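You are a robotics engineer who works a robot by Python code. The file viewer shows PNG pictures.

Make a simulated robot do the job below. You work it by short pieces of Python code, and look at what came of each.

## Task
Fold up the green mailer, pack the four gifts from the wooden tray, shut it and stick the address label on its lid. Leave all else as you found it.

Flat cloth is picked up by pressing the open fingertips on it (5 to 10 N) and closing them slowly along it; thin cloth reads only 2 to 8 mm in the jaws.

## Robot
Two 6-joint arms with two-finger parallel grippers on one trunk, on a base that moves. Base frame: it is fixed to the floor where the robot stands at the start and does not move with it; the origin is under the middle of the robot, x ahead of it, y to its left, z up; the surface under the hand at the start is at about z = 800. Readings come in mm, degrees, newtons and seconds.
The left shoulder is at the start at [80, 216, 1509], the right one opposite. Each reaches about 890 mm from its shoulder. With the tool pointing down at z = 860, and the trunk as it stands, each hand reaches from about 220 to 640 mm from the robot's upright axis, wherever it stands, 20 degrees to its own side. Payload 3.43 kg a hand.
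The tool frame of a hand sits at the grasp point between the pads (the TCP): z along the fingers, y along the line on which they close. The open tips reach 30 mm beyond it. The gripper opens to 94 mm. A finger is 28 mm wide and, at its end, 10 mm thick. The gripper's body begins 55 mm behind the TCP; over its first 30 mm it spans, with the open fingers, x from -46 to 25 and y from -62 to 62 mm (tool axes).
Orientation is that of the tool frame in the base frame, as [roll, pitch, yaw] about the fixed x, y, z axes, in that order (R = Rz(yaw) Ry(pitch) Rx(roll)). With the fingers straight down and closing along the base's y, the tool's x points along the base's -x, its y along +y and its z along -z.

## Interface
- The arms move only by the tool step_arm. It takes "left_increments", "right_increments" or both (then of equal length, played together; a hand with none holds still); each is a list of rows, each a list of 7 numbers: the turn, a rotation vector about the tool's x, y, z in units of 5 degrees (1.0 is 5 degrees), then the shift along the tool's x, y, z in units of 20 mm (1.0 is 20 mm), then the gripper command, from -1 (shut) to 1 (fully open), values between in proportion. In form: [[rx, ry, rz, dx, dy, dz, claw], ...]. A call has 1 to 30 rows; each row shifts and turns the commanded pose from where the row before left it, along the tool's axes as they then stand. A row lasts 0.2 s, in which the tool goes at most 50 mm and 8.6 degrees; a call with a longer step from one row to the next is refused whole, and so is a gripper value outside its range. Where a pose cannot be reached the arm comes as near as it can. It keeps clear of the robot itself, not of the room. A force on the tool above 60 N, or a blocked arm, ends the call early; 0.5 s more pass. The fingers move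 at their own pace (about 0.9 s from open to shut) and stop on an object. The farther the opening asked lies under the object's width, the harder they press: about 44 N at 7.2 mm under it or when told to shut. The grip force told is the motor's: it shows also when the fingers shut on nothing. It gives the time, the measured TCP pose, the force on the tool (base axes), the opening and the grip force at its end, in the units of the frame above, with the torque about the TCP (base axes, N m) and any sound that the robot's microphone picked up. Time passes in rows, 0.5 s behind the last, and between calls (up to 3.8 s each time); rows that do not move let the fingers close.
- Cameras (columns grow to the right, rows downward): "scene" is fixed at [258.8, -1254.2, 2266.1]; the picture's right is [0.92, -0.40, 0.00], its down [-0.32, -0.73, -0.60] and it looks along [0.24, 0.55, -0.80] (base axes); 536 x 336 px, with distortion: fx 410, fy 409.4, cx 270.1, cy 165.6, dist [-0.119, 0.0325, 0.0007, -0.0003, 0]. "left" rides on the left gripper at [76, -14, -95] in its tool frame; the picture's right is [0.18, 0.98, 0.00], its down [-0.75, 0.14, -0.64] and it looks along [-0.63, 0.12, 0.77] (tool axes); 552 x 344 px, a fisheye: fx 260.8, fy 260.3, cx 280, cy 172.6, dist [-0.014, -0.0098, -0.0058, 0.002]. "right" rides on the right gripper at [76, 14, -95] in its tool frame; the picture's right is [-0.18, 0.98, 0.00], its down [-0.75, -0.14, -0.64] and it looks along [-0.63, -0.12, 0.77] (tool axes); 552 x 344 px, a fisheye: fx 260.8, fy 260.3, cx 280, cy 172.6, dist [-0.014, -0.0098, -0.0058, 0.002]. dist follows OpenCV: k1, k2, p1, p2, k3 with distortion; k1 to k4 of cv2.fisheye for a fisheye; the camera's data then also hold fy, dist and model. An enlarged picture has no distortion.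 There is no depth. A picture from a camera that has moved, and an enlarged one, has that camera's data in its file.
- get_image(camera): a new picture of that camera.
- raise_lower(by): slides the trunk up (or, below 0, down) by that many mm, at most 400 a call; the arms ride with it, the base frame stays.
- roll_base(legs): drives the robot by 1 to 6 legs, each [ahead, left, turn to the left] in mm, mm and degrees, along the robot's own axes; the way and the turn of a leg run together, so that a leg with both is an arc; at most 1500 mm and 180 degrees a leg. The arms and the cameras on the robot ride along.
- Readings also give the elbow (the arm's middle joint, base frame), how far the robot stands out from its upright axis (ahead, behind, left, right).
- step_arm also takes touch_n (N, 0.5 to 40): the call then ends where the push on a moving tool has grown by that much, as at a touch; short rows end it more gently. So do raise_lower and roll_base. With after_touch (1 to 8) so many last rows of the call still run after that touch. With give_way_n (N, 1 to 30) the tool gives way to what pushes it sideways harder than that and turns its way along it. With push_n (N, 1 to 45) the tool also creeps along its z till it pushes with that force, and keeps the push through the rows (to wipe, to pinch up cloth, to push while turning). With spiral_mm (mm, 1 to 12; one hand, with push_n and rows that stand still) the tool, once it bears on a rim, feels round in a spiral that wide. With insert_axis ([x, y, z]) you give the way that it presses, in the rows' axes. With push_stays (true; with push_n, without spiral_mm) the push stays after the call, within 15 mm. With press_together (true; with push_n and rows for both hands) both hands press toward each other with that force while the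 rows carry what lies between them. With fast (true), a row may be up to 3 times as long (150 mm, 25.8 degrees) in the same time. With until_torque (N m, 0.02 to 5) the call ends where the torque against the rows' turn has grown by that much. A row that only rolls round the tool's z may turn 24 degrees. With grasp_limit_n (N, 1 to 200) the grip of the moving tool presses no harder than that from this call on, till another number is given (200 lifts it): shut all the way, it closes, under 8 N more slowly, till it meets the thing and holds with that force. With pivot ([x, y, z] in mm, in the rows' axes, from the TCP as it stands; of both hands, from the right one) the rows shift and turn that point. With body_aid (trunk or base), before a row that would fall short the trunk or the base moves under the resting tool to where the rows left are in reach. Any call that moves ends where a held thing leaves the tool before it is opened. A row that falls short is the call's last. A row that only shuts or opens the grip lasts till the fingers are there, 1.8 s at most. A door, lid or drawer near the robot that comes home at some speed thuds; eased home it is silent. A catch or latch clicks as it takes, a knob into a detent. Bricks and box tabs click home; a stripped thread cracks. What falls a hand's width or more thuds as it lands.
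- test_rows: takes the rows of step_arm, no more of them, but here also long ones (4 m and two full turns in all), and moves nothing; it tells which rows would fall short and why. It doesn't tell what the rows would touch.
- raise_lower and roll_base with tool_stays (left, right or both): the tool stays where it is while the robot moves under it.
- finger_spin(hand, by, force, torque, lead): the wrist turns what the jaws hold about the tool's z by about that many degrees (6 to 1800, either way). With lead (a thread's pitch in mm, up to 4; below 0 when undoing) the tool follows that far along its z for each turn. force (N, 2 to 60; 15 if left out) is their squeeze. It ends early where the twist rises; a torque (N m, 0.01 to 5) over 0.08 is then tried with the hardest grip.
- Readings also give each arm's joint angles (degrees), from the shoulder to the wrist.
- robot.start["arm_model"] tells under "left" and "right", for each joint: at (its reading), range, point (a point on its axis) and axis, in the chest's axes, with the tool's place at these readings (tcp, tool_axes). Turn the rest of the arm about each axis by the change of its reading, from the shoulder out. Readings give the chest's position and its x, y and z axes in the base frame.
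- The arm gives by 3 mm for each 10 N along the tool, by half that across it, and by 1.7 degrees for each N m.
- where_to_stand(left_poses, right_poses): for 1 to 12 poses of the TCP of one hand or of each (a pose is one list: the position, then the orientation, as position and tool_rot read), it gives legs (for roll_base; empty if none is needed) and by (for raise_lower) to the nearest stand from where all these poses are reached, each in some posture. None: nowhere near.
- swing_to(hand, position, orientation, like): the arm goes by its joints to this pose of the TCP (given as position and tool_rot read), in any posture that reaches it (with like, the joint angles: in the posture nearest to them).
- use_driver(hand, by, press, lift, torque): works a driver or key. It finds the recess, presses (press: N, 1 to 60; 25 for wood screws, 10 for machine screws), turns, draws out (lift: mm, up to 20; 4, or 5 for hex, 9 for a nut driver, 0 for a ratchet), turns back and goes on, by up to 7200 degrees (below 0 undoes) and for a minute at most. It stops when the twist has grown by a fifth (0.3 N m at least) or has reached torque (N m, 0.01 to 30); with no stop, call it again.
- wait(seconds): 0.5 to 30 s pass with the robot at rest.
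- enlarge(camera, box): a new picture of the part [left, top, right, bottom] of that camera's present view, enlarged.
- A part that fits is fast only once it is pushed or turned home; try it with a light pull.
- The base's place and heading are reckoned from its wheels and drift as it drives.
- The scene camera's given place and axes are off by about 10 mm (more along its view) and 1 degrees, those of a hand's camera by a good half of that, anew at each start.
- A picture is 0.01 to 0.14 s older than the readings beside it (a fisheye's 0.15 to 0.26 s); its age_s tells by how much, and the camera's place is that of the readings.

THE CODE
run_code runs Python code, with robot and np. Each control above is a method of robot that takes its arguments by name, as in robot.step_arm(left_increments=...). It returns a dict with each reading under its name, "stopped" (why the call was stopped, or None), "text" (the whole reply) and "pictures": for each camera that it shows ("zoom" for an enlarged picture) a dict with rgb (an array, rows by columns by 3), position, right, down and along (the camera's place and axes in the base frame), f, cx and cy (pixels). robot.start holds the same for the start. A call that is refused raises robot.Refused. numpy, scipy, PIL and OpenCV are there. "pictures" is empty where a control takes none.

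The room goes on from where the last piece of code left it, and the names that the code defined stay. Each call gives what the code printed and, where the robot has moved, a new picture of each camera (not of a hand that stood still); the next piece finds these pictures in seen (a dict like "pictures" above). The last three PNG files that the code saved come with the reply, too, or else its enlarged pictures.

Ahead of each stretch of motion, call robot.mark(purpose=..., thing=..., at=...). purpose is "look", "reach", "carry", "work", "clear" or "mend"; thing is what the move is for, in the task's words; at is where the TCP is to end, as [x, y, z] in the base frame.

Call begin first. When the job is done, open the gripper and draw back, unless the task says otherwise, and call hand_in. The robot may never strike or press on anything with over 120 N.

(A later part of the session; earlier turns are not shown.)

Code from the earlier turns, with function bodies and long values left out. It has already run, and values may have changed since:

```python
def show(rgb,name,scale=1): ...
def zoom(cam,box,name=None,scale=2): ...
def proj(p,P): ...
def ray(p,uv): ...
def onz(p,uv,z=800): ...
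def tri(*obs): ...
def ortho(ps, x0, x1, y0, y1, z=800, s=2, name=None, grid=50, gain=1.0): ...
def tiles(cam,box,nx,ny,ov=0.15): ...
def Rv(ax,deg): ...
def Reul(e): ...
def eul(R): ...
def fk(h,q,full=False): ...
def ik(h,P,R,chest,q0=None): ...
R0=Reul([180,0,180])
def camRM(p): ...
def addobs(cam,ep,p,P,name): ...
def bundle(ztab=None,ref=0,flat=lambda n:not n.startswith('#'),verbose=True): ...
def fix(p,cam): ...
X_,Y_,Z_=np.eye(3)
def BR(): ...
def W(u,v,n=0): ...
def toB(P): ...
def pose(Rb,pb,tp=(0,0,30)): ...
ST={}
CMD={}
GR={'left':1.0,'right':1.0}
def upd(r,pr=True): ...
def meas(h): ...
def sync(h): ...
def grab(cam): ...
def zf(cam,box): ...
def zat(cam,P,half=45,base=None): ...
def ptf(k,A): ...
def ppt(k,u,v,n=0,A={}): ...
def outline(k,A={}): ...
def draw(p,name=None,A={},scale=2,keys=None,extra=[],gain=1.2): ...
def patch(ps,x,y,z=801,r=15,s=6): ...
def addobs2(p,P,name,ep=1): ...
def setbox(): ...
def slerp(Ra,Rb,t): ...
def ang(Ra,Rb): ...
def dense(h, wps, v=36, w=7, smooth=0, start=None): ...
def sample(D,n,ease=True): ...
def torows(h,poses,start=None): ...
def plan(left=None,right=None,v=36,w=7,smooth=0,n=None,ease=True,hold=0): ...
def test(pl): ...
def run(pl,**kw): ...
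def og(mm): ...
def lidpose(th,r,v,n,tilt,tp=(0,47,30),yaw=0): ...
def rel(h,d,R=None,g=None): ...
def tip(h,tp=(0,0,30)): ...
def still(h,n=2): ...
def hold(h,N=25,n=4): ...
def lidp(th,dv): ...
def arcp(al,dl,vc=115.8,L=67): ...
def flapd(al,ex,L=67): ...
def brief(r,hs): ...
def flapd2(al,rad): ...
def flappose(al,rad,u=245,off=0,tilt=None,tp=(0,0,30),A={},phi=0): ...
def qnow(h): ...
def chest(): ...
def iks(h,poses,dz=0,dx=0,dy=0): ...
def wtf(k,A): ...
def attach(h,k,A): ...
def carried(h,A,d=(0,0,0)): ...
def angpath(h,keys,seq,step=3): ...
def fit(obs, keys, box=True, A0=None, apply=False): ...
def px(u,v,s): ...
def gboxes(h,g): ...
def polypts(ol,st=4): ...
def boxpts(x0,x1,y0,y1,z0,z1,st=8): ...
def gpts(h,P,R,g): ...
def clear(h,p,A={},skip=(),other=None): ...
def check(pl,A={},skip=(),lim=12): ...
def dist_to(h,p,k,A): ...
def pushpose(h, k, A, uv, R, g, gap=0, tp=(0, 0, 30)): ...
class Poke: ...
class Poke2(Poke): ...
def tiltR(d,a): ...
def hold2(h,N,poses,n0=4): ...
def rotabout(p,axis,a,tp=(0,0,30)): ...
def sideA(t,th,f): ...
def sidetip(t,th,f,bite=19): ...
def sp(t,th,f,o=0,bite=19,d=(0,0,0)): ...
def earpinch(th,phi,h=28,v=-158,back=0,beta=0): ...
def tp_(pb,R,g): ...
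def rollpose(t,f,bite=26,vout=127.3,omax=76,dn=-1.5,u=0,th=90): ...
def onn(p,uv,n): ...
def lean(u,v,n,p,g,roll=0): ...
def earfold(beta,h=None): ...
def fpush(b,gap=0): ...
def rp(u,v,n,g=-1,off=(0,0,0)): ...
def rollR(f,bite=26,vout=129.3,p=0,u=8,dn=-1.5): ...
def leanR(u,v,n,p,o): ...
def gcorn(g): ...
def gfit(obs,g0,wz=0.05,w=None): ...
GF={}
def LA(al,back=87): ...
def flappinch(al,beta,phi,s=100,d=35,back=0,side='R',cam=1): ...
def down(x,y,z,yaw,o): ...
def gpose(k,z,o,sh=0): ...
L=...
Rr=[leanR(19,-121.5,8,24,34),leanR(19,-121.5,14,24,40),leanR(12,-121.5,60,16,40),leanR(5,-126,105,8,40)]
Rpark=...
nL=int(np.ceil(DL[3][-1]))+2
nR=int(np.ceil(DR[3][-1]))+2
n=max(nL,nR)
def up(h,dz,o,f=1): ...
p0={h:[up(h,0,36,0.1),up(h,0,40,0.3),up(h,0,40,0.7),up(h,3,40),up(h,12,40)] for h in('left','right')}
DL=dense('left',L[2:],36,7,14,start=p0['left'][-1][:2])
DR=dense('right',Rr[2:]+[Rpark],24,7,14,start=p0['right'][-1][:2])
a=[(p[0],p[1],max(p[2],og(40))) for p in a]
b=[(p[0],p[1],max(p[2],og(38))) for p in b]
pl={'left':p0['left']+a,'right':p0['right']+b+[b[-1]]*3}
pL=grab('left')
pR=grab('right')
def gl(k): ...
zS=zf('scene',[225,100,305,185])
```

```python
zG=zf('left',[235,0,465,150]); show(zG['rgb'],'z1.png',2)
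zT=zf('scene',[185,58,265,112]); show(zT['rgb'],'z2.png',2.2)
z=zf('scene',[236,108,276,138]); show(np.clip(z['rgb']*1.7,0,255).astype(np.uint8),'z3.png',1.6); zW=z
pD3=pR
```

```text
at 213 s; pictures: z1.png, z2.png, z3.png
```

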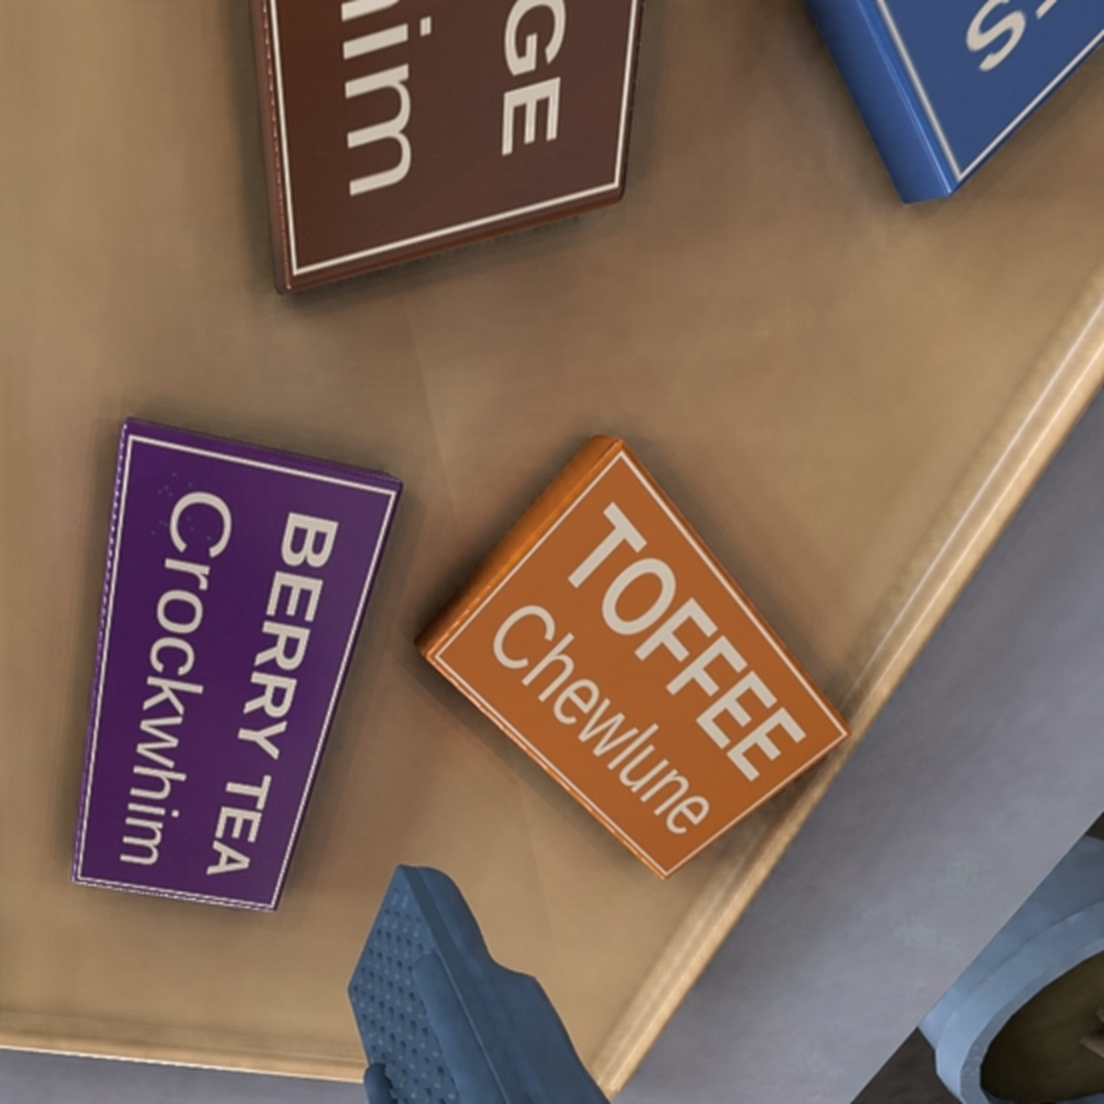

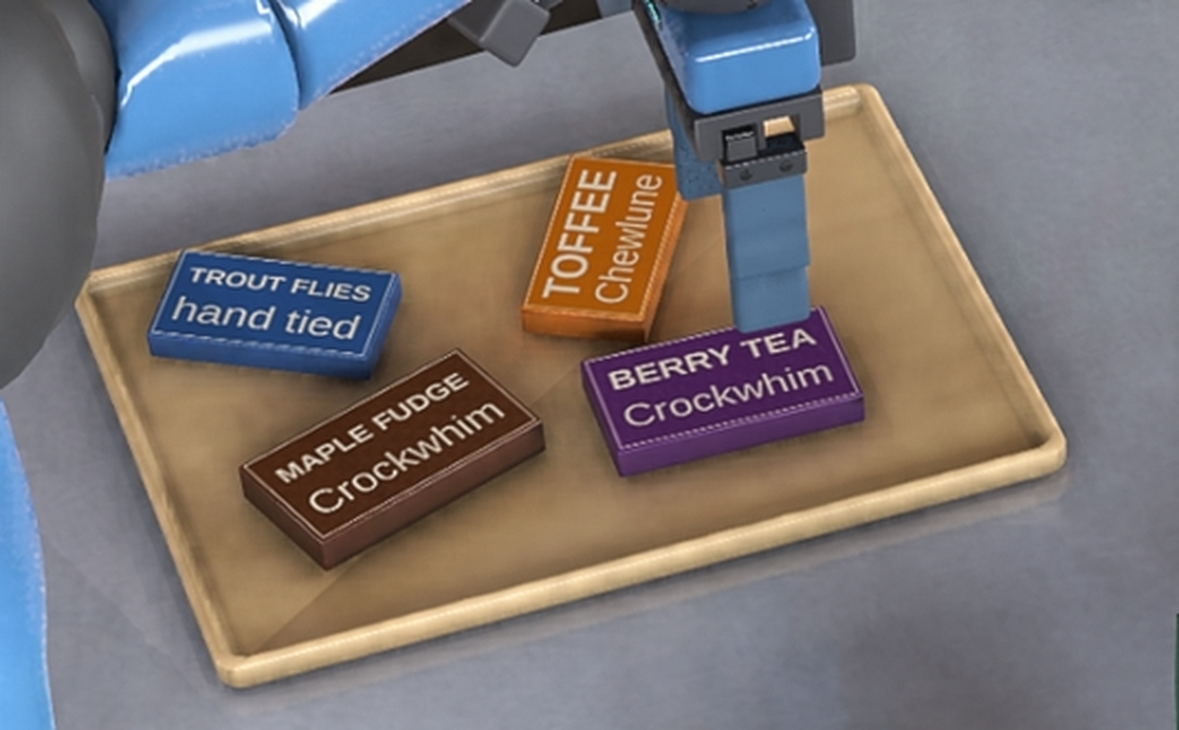

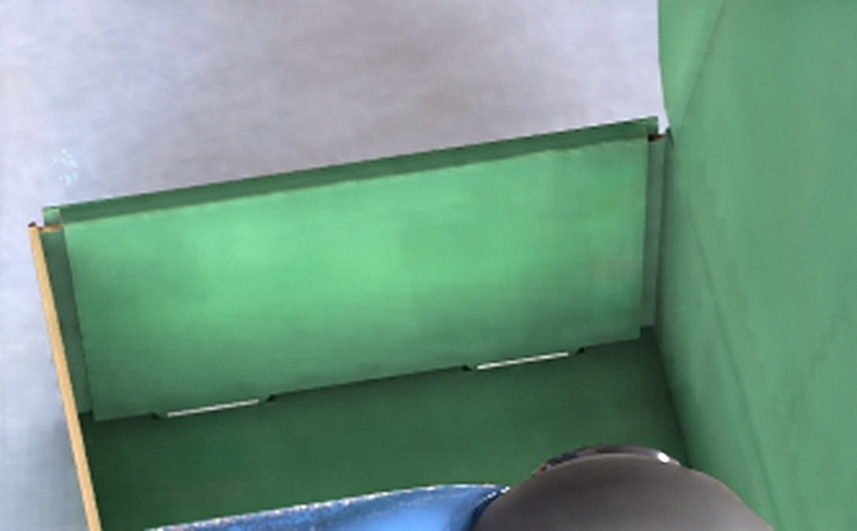

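```python
S=lambda u,v:px(u,v,2.2); H=lambda u,v:px(u,v,2)
GO={'tea':[(zG,H(125,425),3),(zG,H(403,483),0),(zG,H(277,911),1),(zG,H(72,882),2),(zT,S(583,360),0),(zT,S(822,306),1),(zT,S(864,396),2),(zT,S(616,451),3),(zT,S(619,477),7),(zT,S(864,421),6)],
'toffee':[(zG,H(620,440),0),(zG,H(850,734),1),(zG,H(665,880),2),(zG,H(425,655),3),(zG,H(598,436),4),(zG,H(416,640),7),(zT,S(524,305),0),(zT,S(573,156),1),(zT,S(645,317),3),(zT,S(645,340),7),(zT,S(525,331),4)],
'fudge':[(zG,H(288,290),2),(zG,H(625,195),1),(zT,S(239,467),0),(zT,S(458,348),1),(zT,S(544,421),2),(zT,S(322,544),3),(zT,S(327,570),7),(zT,S(545,448),6)],
'flies':[(zG,H(957,190),1),(zG,H(906,202),5),(zT,S(184,250),0),(zT,S(400,274),1),(zT,S(370,361),2),(zT,S(148,335),3),(zT,S(371,380),6),(zT,S(151,354),7)]}
for k in GO:
    g,e=gfit(GO[k],GF[k],wz=0.02); print(k,g.round(1),e); GF[k]=g
print('rim',[onz(zT,S(*q),816).round() for q in((78,280),(868,86),(1066,440),(228,665))],tri((zG,H(612,1090)),(zT,S(868,88))))
obs=[(zW,px(212,407,1.6),'floor',(-42.3,117.4,0.5)),(zW,px(523,360,1.6),'floor',(42.3,117.4,0.5)),(zW,px(33,226,1.6),'front',(-156.2,122,-1.2)),(pR,px(680,250,2),'floor',(81,-125,-2)),(pR,px(918,266,2),'floor',(79,121,0)),(zS,px(372,572,2),'floor',(-81,-125,-2)),(zS,px(655,421,2),'back',(156.5,-118,-1.2)),(pR,px(738,341,2),'back',(156.5,-118,-1.2)),(zS,px(737,222,2),'lid',(314,-112,-1.2)),(pR,px(829,630,2),'lid',(314,-112,-1.2))]
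A=fit(obs,['front','back','lid'],apply=True)
```

```text
tea [721.2 310.7  -4.9  99.1  55.6 815.7 803.4] [1.5 2.  1.3 0.5 2.2 0.5 1.  1.2 0.6 0.4]
toffee [708.8 409.   58.3  93.3  48.4 815.7 804. ] [2.2 1.3 0.9 1.5 2.3 1.8 2.4 2.3 2.5 1.5 1.3]
fudge [591.2 324.5  17.4 102.5  55.6 819.2 805.1] [2.2 2.1 0.5 1.7 1.8 0.4 0.2 0.7]
flies [575.2 419.3 -32.1  87.3  52.3 819.7 810.5] [2.8 1.5 0.6 1.9 1.8 1.1 1.6 0.7]
rim [array([510., 469., 816.]), array([839., 451., 816.]), array([831., 223., 816.]), array([499., 238., 816.])] (array([846.73830413, 472.28864367, 796.73672496]), [0.1, 0.1])
box [ 668.3 -111.9  802.5] -11.63 angles {'front': 89.8, 'back': 88.9, 'lid': -14.6} res [3.4 4.3 2.2 4.4 6.1 1.1 1.7 0.4 2.8 1. ]
at 213 s; pictures: none, as the robot has not moved
```

```python
for k in GF: GF[k][6]=805; GF[k][5]=805+{'tea':12.5,'toffee':12,'fudge':13.5,'flies':10}[k]
GF['tea'][:2]=[721.2,309.5]; GF['toffee'][:2]=[709,407.5]; GF['flies'][:2]=[575.8,421.5]
def addo(p,o): return (p[0]+o,)+tuple(p[1:])
oL=CMD['left'][0]-meas('left')[0]; oL=oL*[.8,.8,1]
g=addo(gpose('tea',807.3,70,13),oL)
pl=plan(left=[addo(gpose('tea',850,70,13),oL),g],v=26,smooth=4,hold=1)
r=run(pl); print(tip('left').round(1),gpose('tea',807.3,70,13)[0])
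pL=grab('left'); draw(pL,'l.png',{},2,keys=[],extra=sum([gl(k) for k in GF],[]))
```

```text
t 214.6 stopped: None []
   left P [734.7 308.  838. ] c-m [-4.   3.2 -1. ] 0.3 F [0.7, 0.1, 0.3] T [0.0, -0.02, -0.01] open 69.7 0.0 q [24, 14, 0, 61, 0, -75, -28]
   right P [ 624.4 -350.5  964. ] c-m [-1.6 -1.   2.6] 0.8 F [0.0, 0.1, 0.3] T [-0.01, -0.01, -0.01] open 38.2 0.2 q [22, -12, 0, 114, 14, -99, -26]
[734.6 308.  808. ] [734.15261683 308.39107381 837.3       ]
at 215 s; pictures: scene, left, l.png
```

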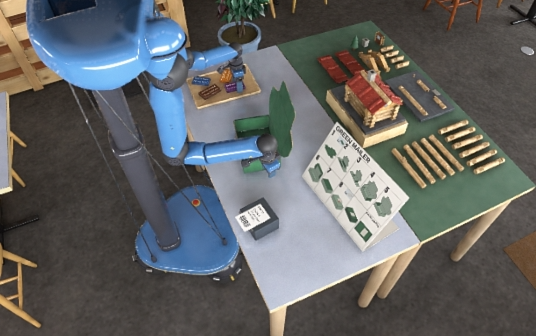

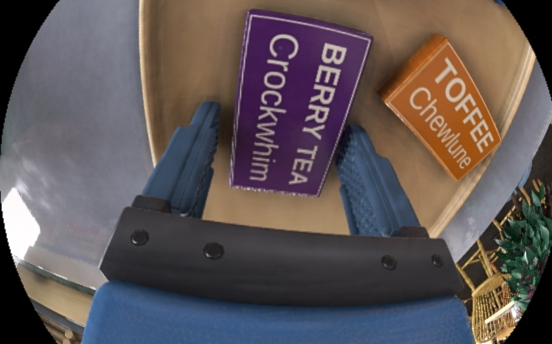

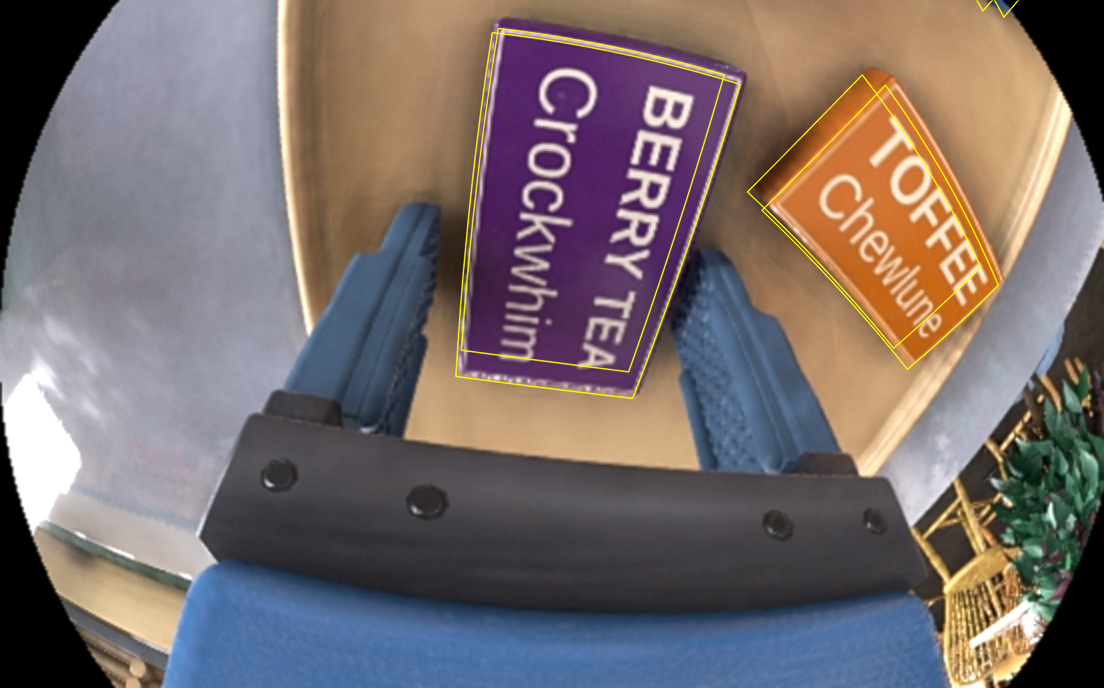

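```python
for a,b in (((125,425),(498,22)),((403,483),(745,76)),((277,911),(634,396)),((72,882),(461,372)),((620,440),(890,78)),((665,880),(908,362))): print(tri((zG,H(*a)),(pL,H(*b))))
oL=CMD['left'][0]-meas('left')[0]
def bpose(u,v,n,g): p=pose(R0,(u,v,n)); return (p[0]+oL*[1,1,0],p[1],g)
P0=CMD['left']
r=run({'left':[(P0[0]-[0,0,1.],P0[1],og(50))]*5},grasp_limit_n=22)
```

```text
(array([667.54006578, 287.23840946, 817.2591347 ]), [0.4, 0.4])
(array([671.93505257, 341.68060865, 819.02218516]), [0.1, 0.1])
(array([768.9308906 , 333.0708749 , 820.58684423]), [0.6, 0.6])
(array([767.16786131, 279.05828499, 816.58653548]), [0.2, 0.2])
(array([661.63395988, 382.33115327, 815.85787174]), [0.1, 0.1])
(array([755.5925842 , 440.07508946, 810.99600695]), [0.1, 0.1])
t 216.8 stopped: None []
   left P [734.  308.1 836.5] c-m [-3.3  3.1 -0.5] 0.3 F [0.1, 0.2, -0.1] T [0.02, 0.01, 0.02] open 54.4 19.4 q [24, 14, 0, 60, 0, -75, -28]
   right P [ 624.4 -350.6  964. ] c-m [-1.6 -0.9  2.6] 0.8 F [0.2, 0.2, 0.0] T [0.02, 0.03, 0.01] open 38.2 0.1 q [22, -12, 0, 114, 14, -99, -26]
at 217 s; pictures: scene, left
```

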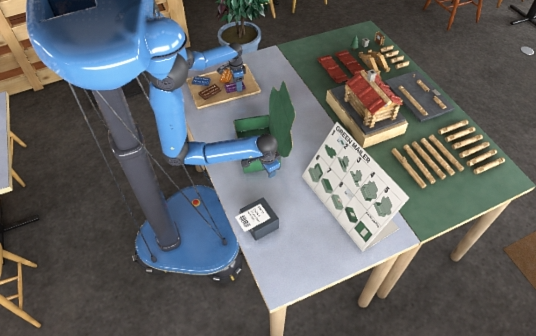

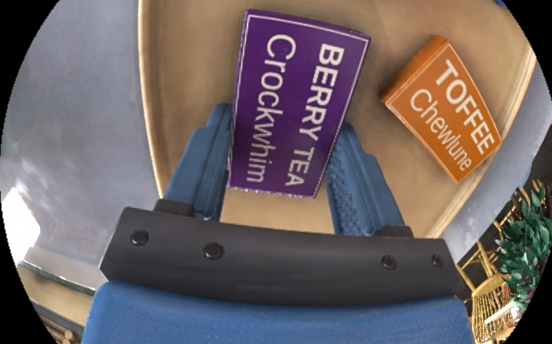

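```python
def carry(u,v,n,name,top=100):
    P,R=CMD['left']; g=GR['left']; Rb=BR()@R0
    e=bpose(u,v,n,g); b=toB(P-oL)
    wps=[(P+[0,0,25],R,g),(W(b[0]*0.8+u*0.2,b[1]-25,top+22)+oL,slerp(R,Rb,0.15),g),(W(u-4,190,top+34)+oL,slerp(R,Rb,0.8),g),bpose(u,v+25,top+4,g),bpose(u,v,top-25,g),bpose(u,v,n+12,g)]
    pl=plan(left=wps,smooth=14,v=40); pl['left']+= [bpose(u,v,n+5,g),bpose(u,v,n+1,g),e,e]
    robot.mark(purpose='carry',thing='gift: '+name,at=e[0].round().tolist())
    return pl
pl=carry(19,-44,1.5,'berry tea')
check(pl,{},lim=25); print([toB(p[0]-oL+p[1]@[0,0,30]).round().astype(int).tolist() for p in pl['left']]); test(pl)
```

```text
left 22 rows; near: {'gifts': (-4.4, 'tip', 0), 'tray': (4.1, 'tip', 0), 'table': (4.0, '', 20), 'ridgeL': (22.6, 'tip', 9), 'inL': (23.9, 'tip', 9), 'outL': (24.1, 'tip', 9), 'floor': (1.5, 'tip', 20), 'inR': (19.2, 'rail', 20), 'ridgeR': (19.9, 'rail', 20), 'lid': (23.4, 'cam2', 20), 'back': (24.8, 'cam2', 20)}
[[-19, 424, 23], [-16, 414, 57], [-12, 397, 88], [-7, 362, 94], [-2, 326, 96], [2, 290, 98], [7, 254, 100], [11, 218, 102], [15, 182, 104], [16, 146, 104], [17, 110, 104], [17, 73, 105], [18, 37, 105], [19, 1, 105], [19, -31, 91], [19, -44, 58], [19, -44, 29], [19, -44, 14], [19, -44, 7], [19, -44, 3], [19, -44, 2], [19, -44, 2]]
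22 rows: every row is in reach
at 217 s; pictures: scene
```

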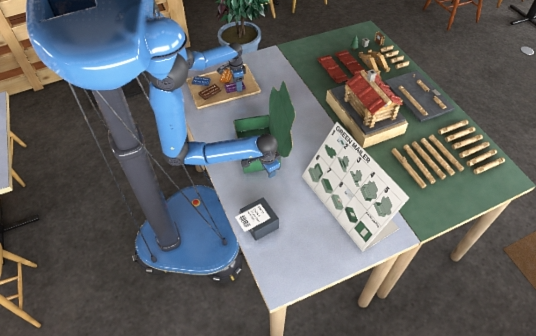

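```python
r=run(pl); print(toB(tip('left')))
pL=grab('left'); draw(pL,'l.png',{},2)
```

```text
t 221.9 stopped: None []
   left P [ 674.9 -157.   836.2] c-m [-0.8  1.4 -2.2] 0.4 F [-1.2, 0.1, -1.0] T [-0.01, 0.01, -0.01] open 54.4 19.9 q [-42, 19, 0, 54, 0, -73, 30]
   right P [ 624.5 -350.7  964. ] c-m [-1.7 -0.8  2.6] 0.8 F [-0.5, -0.2, 0.7] T [0.01, -0.01, -0.02] open 38.2 0.0 q [22, -12, 0, 114, 14, -99, -26]
[ 15.43498635 -42.98519566   3.700594  ]
at 222 s; pictures: scene, left, l.png
```

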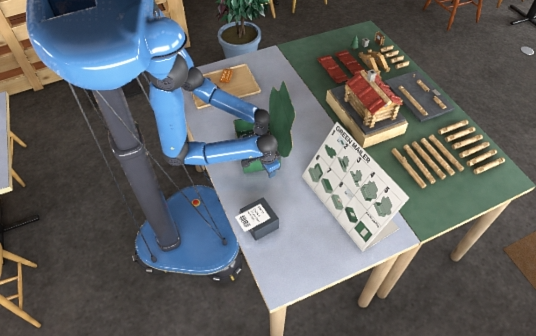

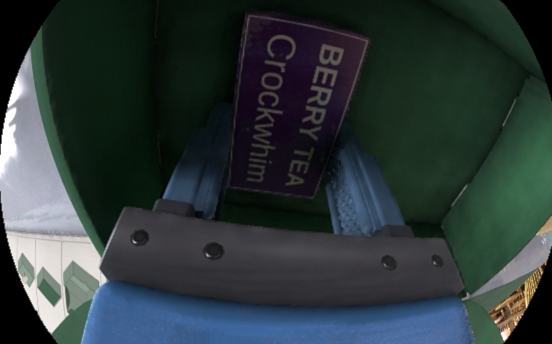

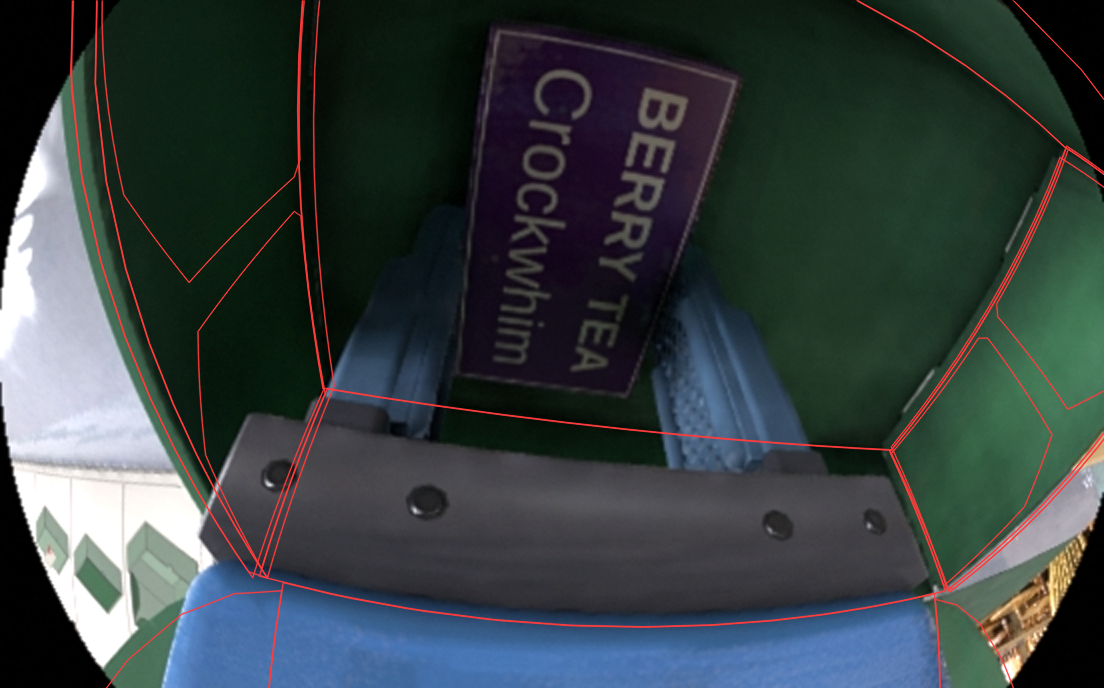

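```python
oT=np.array([-3.0,3.0,-0.8]); oB=np.array([-0.8,1.4,-2.2])
def bpose(u,v,n,g): p=pose(R0,(u,v,n)); return (p[0]+oB,p[1],g)
def release_and_fetch(k,sh,o,name,dz=0,oo=68):
    P,R=CMD['left']; b=toB(P-oB); u,v=b[:2]; P=P+[0,0,dz]
    first=[(P,R,GR['left']),(P,R,og(oo)),(P,R,og(oo)),(P,R,og(oo)),(P+[0,0,6],R,og(oo))]
    g=addo(gpose(k,806.5,o,sh),oT); gb=toB(g[0])
    wps=[(W(u-3,v+3,105)+oB,R,og(oo)),(W(u-10,v+45,134)+oB,slerp(R,g[1],0.1),og(oo)),(W(gb[0]*0.3,200,130)+oB,slerp(R,g[1],0.55),og(o)),(W(gb[0],gb[1]-12,100),g[1],og(o)),(g[0]+[0,0,45],g[1],og(o)),(g[0]+[0,0,14],g[1],og(o))]
    D=dense('left',wps,40,7.5,14,start=first[-1][:2]); n=int(np.ceil(D[3][-1]))+1
    ps=[(p[0],p[1],max(p[2],og(min(o,oo)))) for p in sample(D,n)]
    robot.mark(purpose='reach',thing='gift: '+name,at=g[0].round().tolist())
    return {'left':first+ps+[(g[0]+[0,0,5],g[1],g[2]),g,g]}
pl=release_and_fetch('fudge',-8,70,'maple fudge',dz=-2.2)
check(pl,{},skip=('gifts',),lim=20); test(pl)
r=run(pl); print(tip('left').round(1),gpose('fudge',806.5,70,-8)[0])
pL=grab('left'); draw(pL,'l.png',{},2,keys=[],extra=sum([gl(k) for k in ('fudge','flies','toffee')],[]))
```

```text
left 25 rows; near: {'floor': (-0.7, 'tip', 0), 'table': (1.8, '', 0), 'inR': (18.4, 'rail', 0), 'ridgeR': (19.3, 'rail', 0), 'ridgeL': (18.0, 'tip', 12), 'outL': (19.3, 'tip', 12), 'tray': (-4.4, 'tip', 22)}
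25 rows: every row is in reach
t 227.2 stopped: None []
   left P [584.  323.4 837.6] c-m [-3.5  1.7 -1.9] 0.3 F [-0.7, 0.5, -0.5] T [-0.03, 0.03, -0.01] open 70.3 0.0 q [38, -7, 0, 86, 0, -80, -21]
   right P [ 624.5 -350.4  964.1] c-m [-1.7 -1.1  2.5] 0.8 F [0.2, -1.0, 0.3] T [0.03, 0.0, 0.0] open 38.2 0.1 q [22, -12, 0, 114, 14, -99, -26]
[584.  323.3 807.6] [583.52734025 322.12698857 836.5       ]
at 227 s; pictures: scene, left, l.png
```

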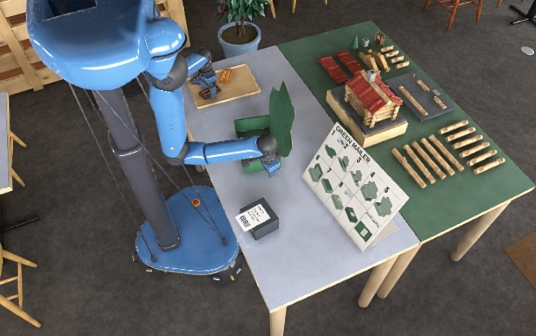

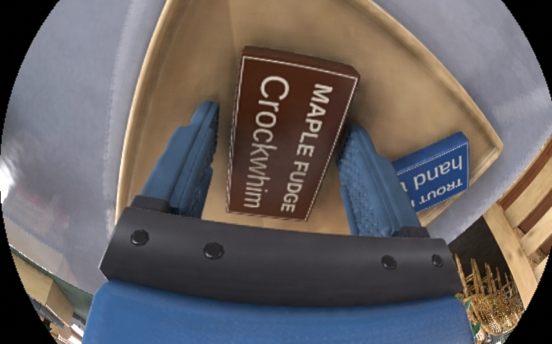

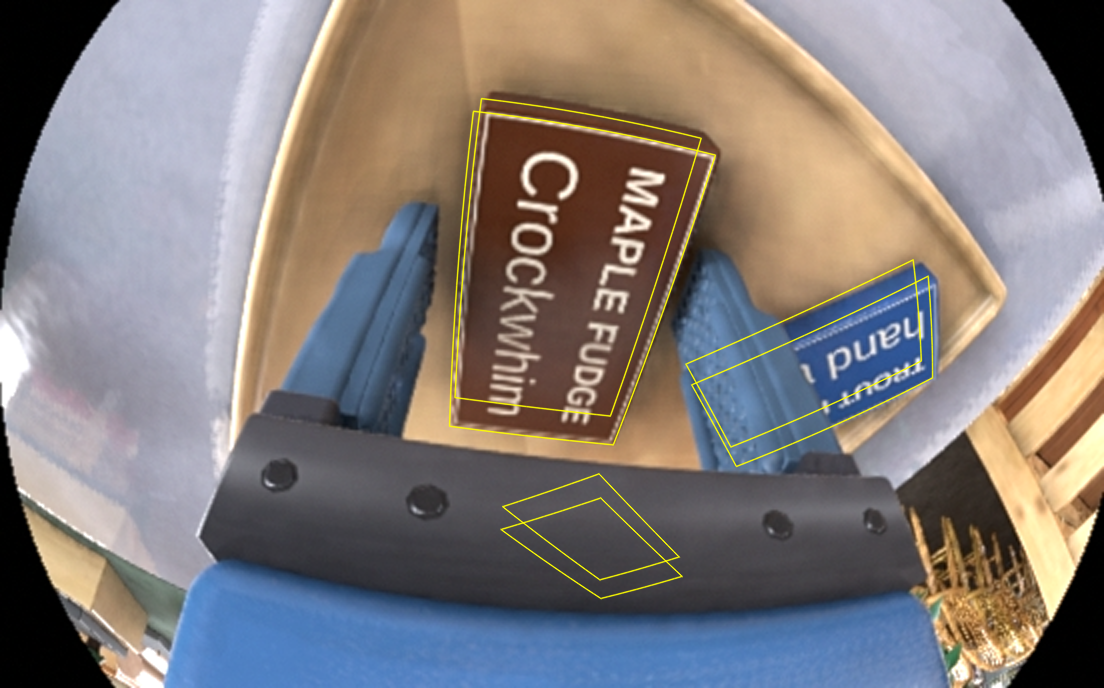

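```python
def grip_and_carry(w,u,v,n,name,top=100,dz=0):
    P,R=CMD['left']; P=P+[0,0,dz]; g=og(w-5); Rb=BR()@R0
    r=run({'left':[(P,R,GR['left'])]*(dz!=0)+[(P,R,g)]*3})
    assert ST['left_grasp_force']>10 and abs(ST['left_opening']-w)<4,'no grip'
    e=bpose(u,v,n,g); b=toB(P-oT)
    wps=[(P+[0,0,25],R,g),(W(b[0]*0.85+u*0.15,b[1]-25,top+20)+oT,slerp(R,Rb,0.15),g),(W(u+(b[0]-u)*0.12-4,195,top+34)+oB,slerp(R,Rb,0.85),g),bpose(u,v+22,top+6,g),bpose(u,v,top-25,g),bpose(u,v,n+12,g)]
    pl=plan(left=wps,smooth=12,v=40,w=7.5); pl['left']+= [bpose(u,v,n+5,g),bpose(u,v,n+1,g),e,e]
    check({'left':pl['left'][3:-3]},{},skip=('gifts','tray'),lim=22)
    print([toB(p[0]-oB+p[1]@[0,0,30]).round().astype(int).tolist() for p in pl['left']])
    robot.mark(purpose='carry',thing='gift: '+name,at=e[0].round().tolist())
    r=run(pl); print(toB(tip('left')))
grip_and_carry(55,-3,42,1.8,'maple fudge',dz=-0.8)
pL=grab('left'); draw(pL,'l.png',{},2)
```

```text
t 228.9 stopped: None []
   left P [581.8 322.5 836.8] c-m [-1.3  2.6 -1.9] 0.4 F [-0.7, 0.0, 0.3] T [0.0, 0.02, 0.01] open 55.6 21.1 q [38, -7, 0, 86, 0, -79, -21]
   right P [ 624.4 -350.6  964. ] c-m [-1.6 -0.9  2.6] 0.8 F [0.0, -0.2, -0.6] T [-0.06, -0.02, 0.02] open 38.2 0.0 q [22, -12, 0, 114, 14, -99, -26]
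left 14 rows; near: {'floor': (4.6, 'tip', 13), 'table': (7.1, '', 13), 'inL': (19.3, 'rail', 13), 'ridgeL': (19.8, 'rail', 13)}
[[-173, 409, 23], [-162, 398, 57], [-148, 383, 88], [-128, 353, 93], [-108, 322, 96], [-88, 290, 98], [-68, 259, 100], [-48, 228, 102], [-29, 196, 104], [-21, 160, 105], [-14, 123, 105], [-7, 87, 106], [-3, 55, 92], [-3, 42, 58], [-3, 42, 29], [-3, 42, 14], [-3, 42, 7], [-3, 42, 3], [-3, 42, 2], [-3, 42, 2]]
t 233.0 stopped: None []
   left P [675.6 -72.3 835.3] c-m [-2.6  3.5 -3.2] 0.2 F [0.3, 0.0, -1.0] T [-0.01, 0.0, -0.03] open 55.6 20.6 q [-33, 9, 0, 68, 0, -77, 21]
   right P [ 624.6 -350.6  964. ] c-m [-1.8 -0.9  2.6] 0.8 F [0.1, 0.3, -0.1] T [0.02, 0.0, 0.0] open 38.2 0.2 q [22, -12, 0, 114, 14, -99, -26]
[-0.89590774 40.32772243  2.80009139]
at 233 s; pictures: scene, left, l.png
```

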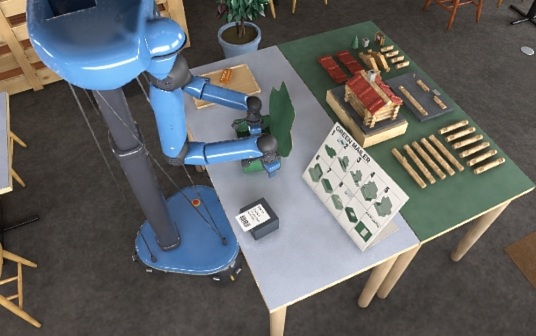

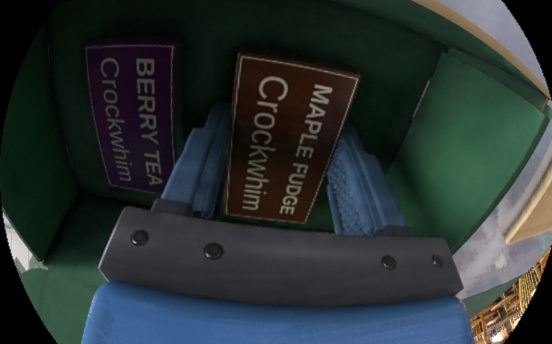

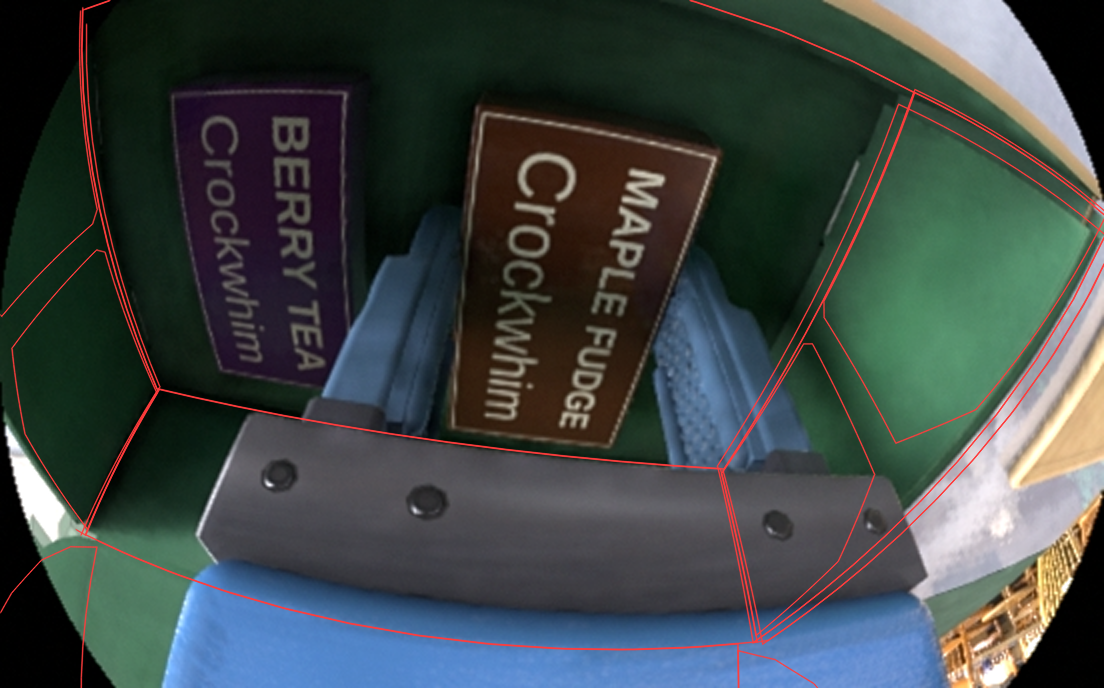

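```python
GF['toffee'][:2]=[708,410]; GF['flies'][:2]=[574.5,423.5]
oB=np.array([-1.7,2.5,-2.8]); oT=np.array([-3.2,2.6,-1.6])
pl=release_and_fetch('toffee',-5,64,'toffee',dz=-1.3)
check(pl,{},skip=('gifts',),lim=20); test(pl)
r=run(pl); print(tip('left').round(1),gpose('toffee',806.5,70,-5)[0])
pL=grab('left'); draw(pL,'l.png',{},2,keys=[],extra=sum([gl(k) for k in ('flies','toffee')],[]))
```

```text
left 25 rows; near: {'floor': (-1.7, 'tip', 0), 'table': (0.8, '', 0), 'inL': (13.1, 'tip', 7), 'ridgeL': (11.8, 'tip', 7), 'outL': (13.9, 'tip', 7), 'tray': (-4.9, 'tip', 22)}
25 rows: every row is in reach
t 238.7 stopped: None []
   left P [706.1 406.5 834.4] c-m [-3.9  1.8  0.5] 0.5 F [-0.2, -0.1, 0.3] T [-0.01, 0.03, 0.02] open 65.1 0.2 q [37, 19, 0, 53, 0, -73, 21]
   right P [ 624.5 -350.5  964. ] c-m [-1.7 -1.   2.6] 0.8 F [-0.3, -0.2, 0.8] T [0.0, 0.0, -0.01] open 38.2 0.1 q [22, -12, 0, 114, 14, -99, -26]
[706.1 406.4 804.4] [705.37473638 405.74465149 836.5       ]
at 239 s; pictures: scene, left, l.png
```

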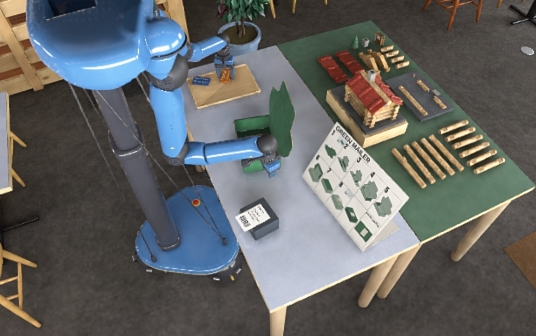

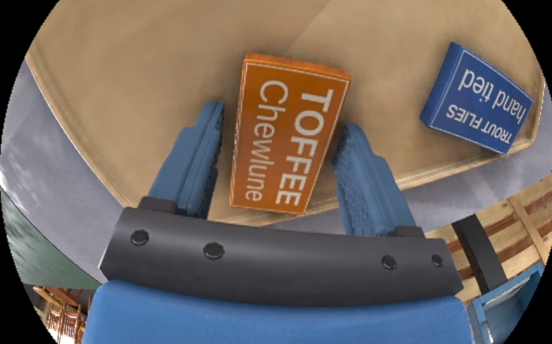

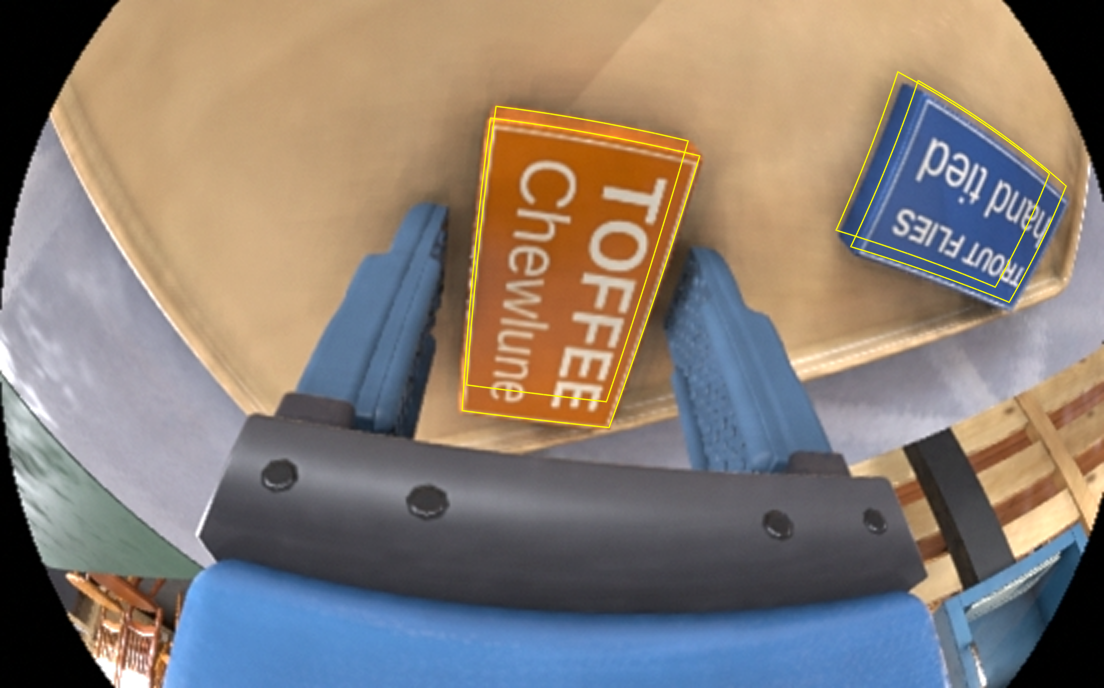

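```python
pF=pL
g,e=gfit([(pF,H(918,88),2),(pF,H(1065,200),3),(pF,H(1012,307),0),(pF,H(857,252),1),(pF,H(905,86),6),(pF,H(840,237),5),(zG,H(957,190),1),(zG,H(906,202),5)],GF['flies'][:6].tolist()+[804],wz=2); print(g.round(1),e); gfl=g
print([onz(pF,H(*q),z).round(1) for q,z in(((850,334),804),((960,300),804),((850,356),814),((960,320),814))])
grip_and_carry(48.5,-3,-43,16,'toffee',dz=1.5)
pL=grab('left'); draw(pL,'l.png',{},2,keys=[])
```

```text
[571.5 428.5 -32.9  90.7  50.7 813.3 804. ] [1.5 0.8 0.5 1.2 0.9 1.  0.3 1.4]
[array([621.5, 467.4, 804. ]), array([570.1, 469.9, 804. ]), array([626.1, 467.2, 814. ]), array([577.3, 469.3, 814. ])]
t 240.4 stopped: None []
   left P [705.5 405.7 838.7] c-m [-3.3  2.6 -2.3] 0.4 F [0.8, -0.2, 1.3] T [-0.01, 0.03, -0.02] open 49.2 21.4 q [37, 19, 0, 54, 0, -73, 21]
   right P [ 624.4 -350.6  964. ] c-m [-1.6 -0.9  2.6] 0.8 F [-0.4, 0.2, 0.2] T [-0.03, -0.02, 0.02] open 38.2 0.0 q [22, -12, 0, 114, 14, -99, -26]
left 18 rows; near: {'ridgeL': (21.6, 'tip', 8), 'floor': (18.2, 'tip', 17), 'table': (20.7, '', 17)}
[[-69, 514, 25], [-65, 503, 59], [-59, 484, 89], [-54, 449, 93], [-48, 413, 95], [-43, 377, 96], [-37, 341, 98], [-32, 305, 99], [-26, 269, 101], [-21, 232, 102], [-15, 196, 104], [-13, 160, 104], [-11, 123, 105], [-9, 87, 105], [-7, 51, 105], [-5, 14, 106], [-3, -22, 102], [-3, -42, 72], [-3, -43, 43], [-3, -43, 28], [-3, -43, 21], [-3, -43, 17], [-3, -43, 16], [-3, -43, 16]]
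t 245.3 stopped: None []
   left P [ 655.4 -153.2  849.5] c-m [-0.4  2.3 -3.8] 0.3 F [-0.6, 0.5, 4.1] T [0.07, 0.09, 0.01] open 49.2 21.9 q [-43, 14, 0, 63, 0, -77, 32]
   right P [ 624.2 -350.4  964.2] c-m [-1.4 -1.1  2.4] 0.8 F [0.0, 0.3, 0.2] T [-0.04, -0.01, 0.0] open 38.2 0.2 q [22, -12, 0, 114, 14, -99, -26]
[ -4.4309423  -43.14028716  17.00036554]
at 245 s; pictures: scene, left, l.png
```

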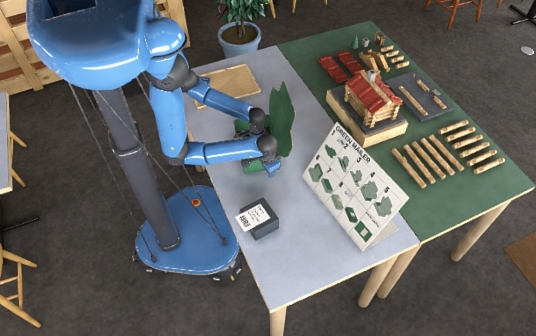

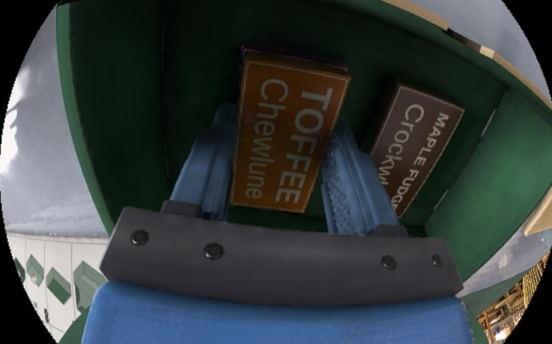

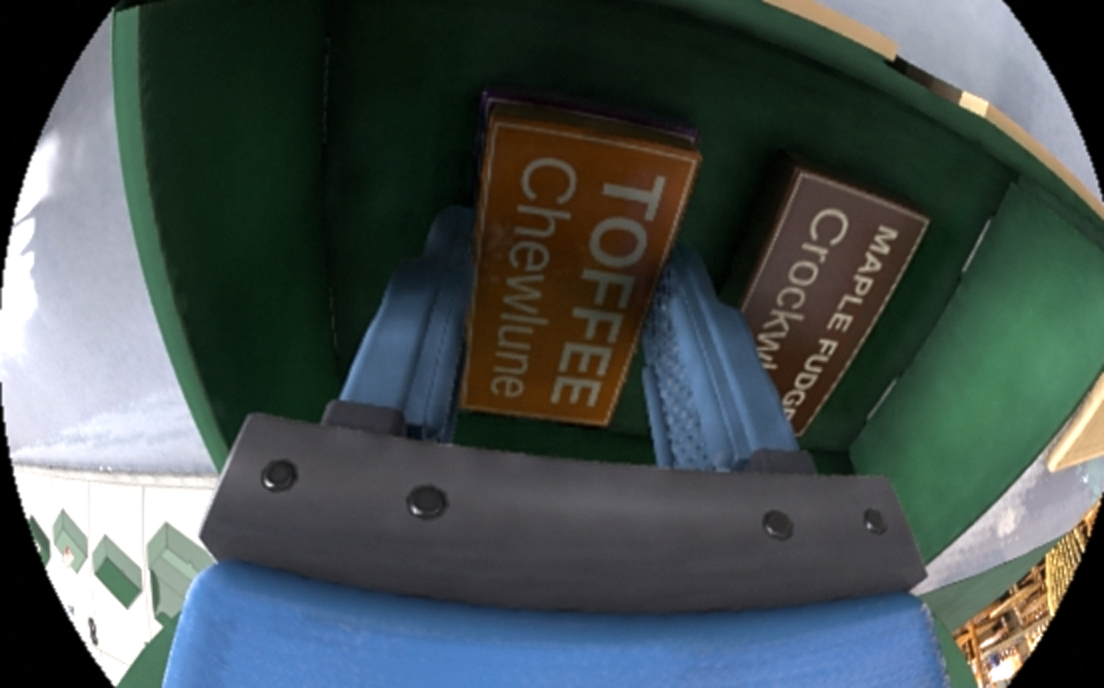

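```python
GF['flies'][:3]=[574,425.5,-32.9]
oB=np.array([-1.2,2.4,-3.0]); oT=np.array([-3.3,2.4,-1.6])
pl=release_and_fetch('flies',19,66,'trout flies',dz=0.5,oo=64)
test(pl)
r=run(pl); print(tip('left').round(1),gpose('flies',806.5,70,19)[0])
pL=grab('left'); draw(pL,'l.png',{},2,keys=[],extra=sum([gl(k) for k in ('flies',)],[]))
```

```text
26 rows: every row is in reach
t 251.7 stopped: None []
   left P [588.4 414.7 837.5] c-m [-1.7  2.9 -2.6] 0.3 F [1.0, 0.4, -0.5] T [0.0, 0.01, 0.03] open 66.3 0.1 q [49, 4, 0, 74, 0, -78, -82]
   right P [ 624.5 -350.6  964. ] c-m [-1.7 -0.9  2.6] 0.8 F [0.1, 0.3, 1.0] T [-0.02, 0.01, 0.0] open 38.2 0.1 q [22, -12, 0, 114, 14, -99, -26]
[588.5 414.7 807.5] [589.95277743 415.17968545 836.5       ]
at 252 s; pictures: scene, left, l.png
```

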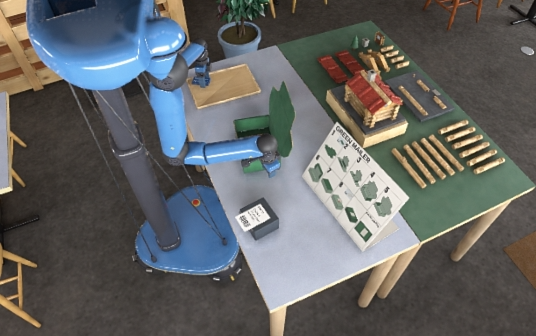

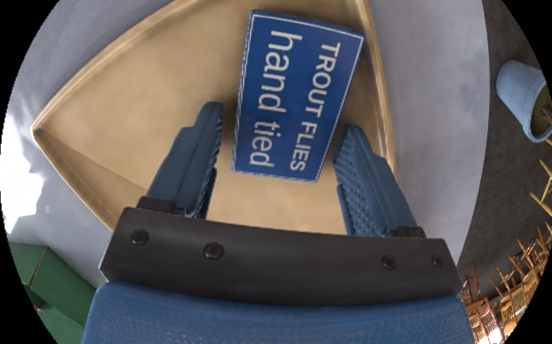

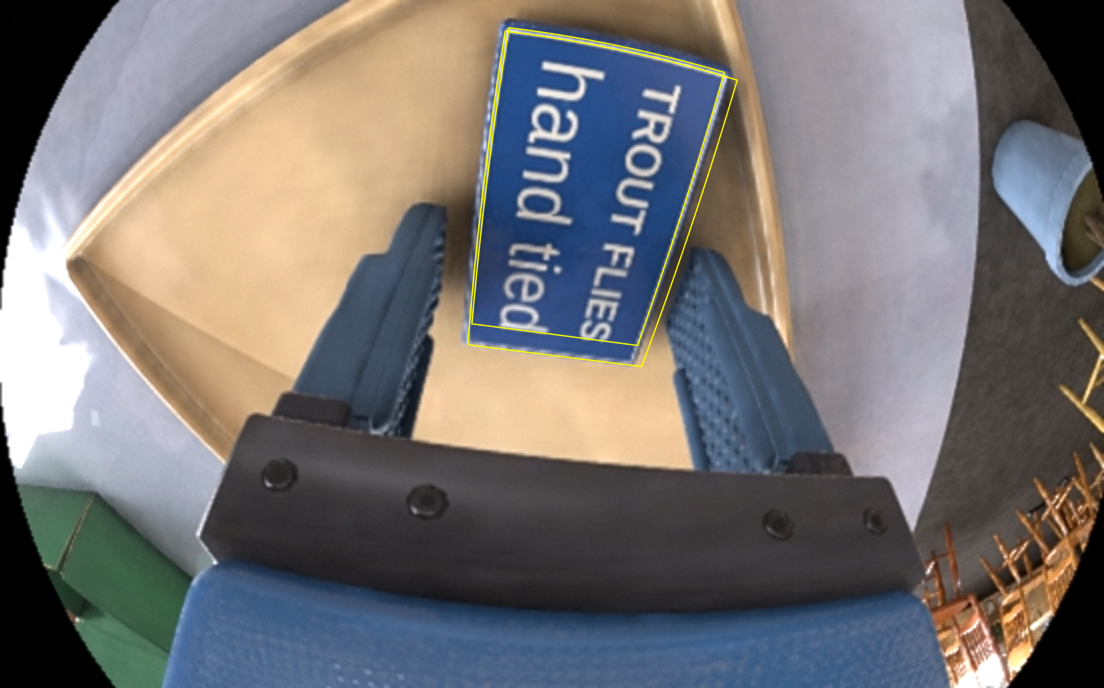

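```python
grip_and_carry(51,22,41,16.3,'trout flies',dz=-1.6)
pL=grab('left'); draw(pL,'l.png',{},2)
```

```text
t 253.5 stopped: None []
   left P [589.1 415.6 835.1] c-m [-2.4  2.  -1.8] 0.3 F [-0.6, 0.1, 0.3] T [0.0, -0.04, -0.01] open 50.5 18.7 q [49, 4, 0, 74, 0, -78, -82]
   right P [ 624.4 -350.6  964.1] c-m [-1.6 -0.9  2.5] 0.8 F [0.6, 0.4, 0.5] T [-0.01, 0.0, 0.01] open 38.2 0.0 q [22, -12, 0, 114, 14, -99, -26]
left 16 rows; near: {'ridgeL': (21.2, 'tip', 9), 'floor': (18.3, 'tip', 15), 'table': (20.8, '', 15)}
[[-184, 500, 23], [-172, 489, 56], [-156, 475, 87], [-137, 443, 93], [-120, 410, 94], [-102, 377, 96], [-85, 343, 97], [-67, 310, 99], [-50, 277, 100], [-32, 244, 102], [-15, 210, 103], [-2, 175, 104], [6, 138, 105], [14, 101, 105], [21, 65, 103], [22, 43, 73], [22, 41, 43], [22, 41, 28], [22, 41, 21], [22, 41, 17], [22, 41, 16], [22, 41, 16]]
t 258.0 stopped: None []
   left P [698.5 -76.7 848.6] c-m [-1.6  2.9 -2.8] 0.5 F [-0.5, 0.4, 4.5] T [0.05, -0.04, 0.0] open 50.5 18.8 q [-32, 12, 0, 67, 0, -78, 20]
   right P [ 624.1 -350.5  964.2] c-m [-1.3 -1.   2.4] 0.8 F [0.9, 0.4, -0.6] T [0.01, 0.0, 0.01] open 38.2 0.0 q [22, -12, 0, 114, 14, -99, -26]
[22.52562261 40.57997881 16.10004569]
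at 258 s; pictures: scene, left, l.png
```

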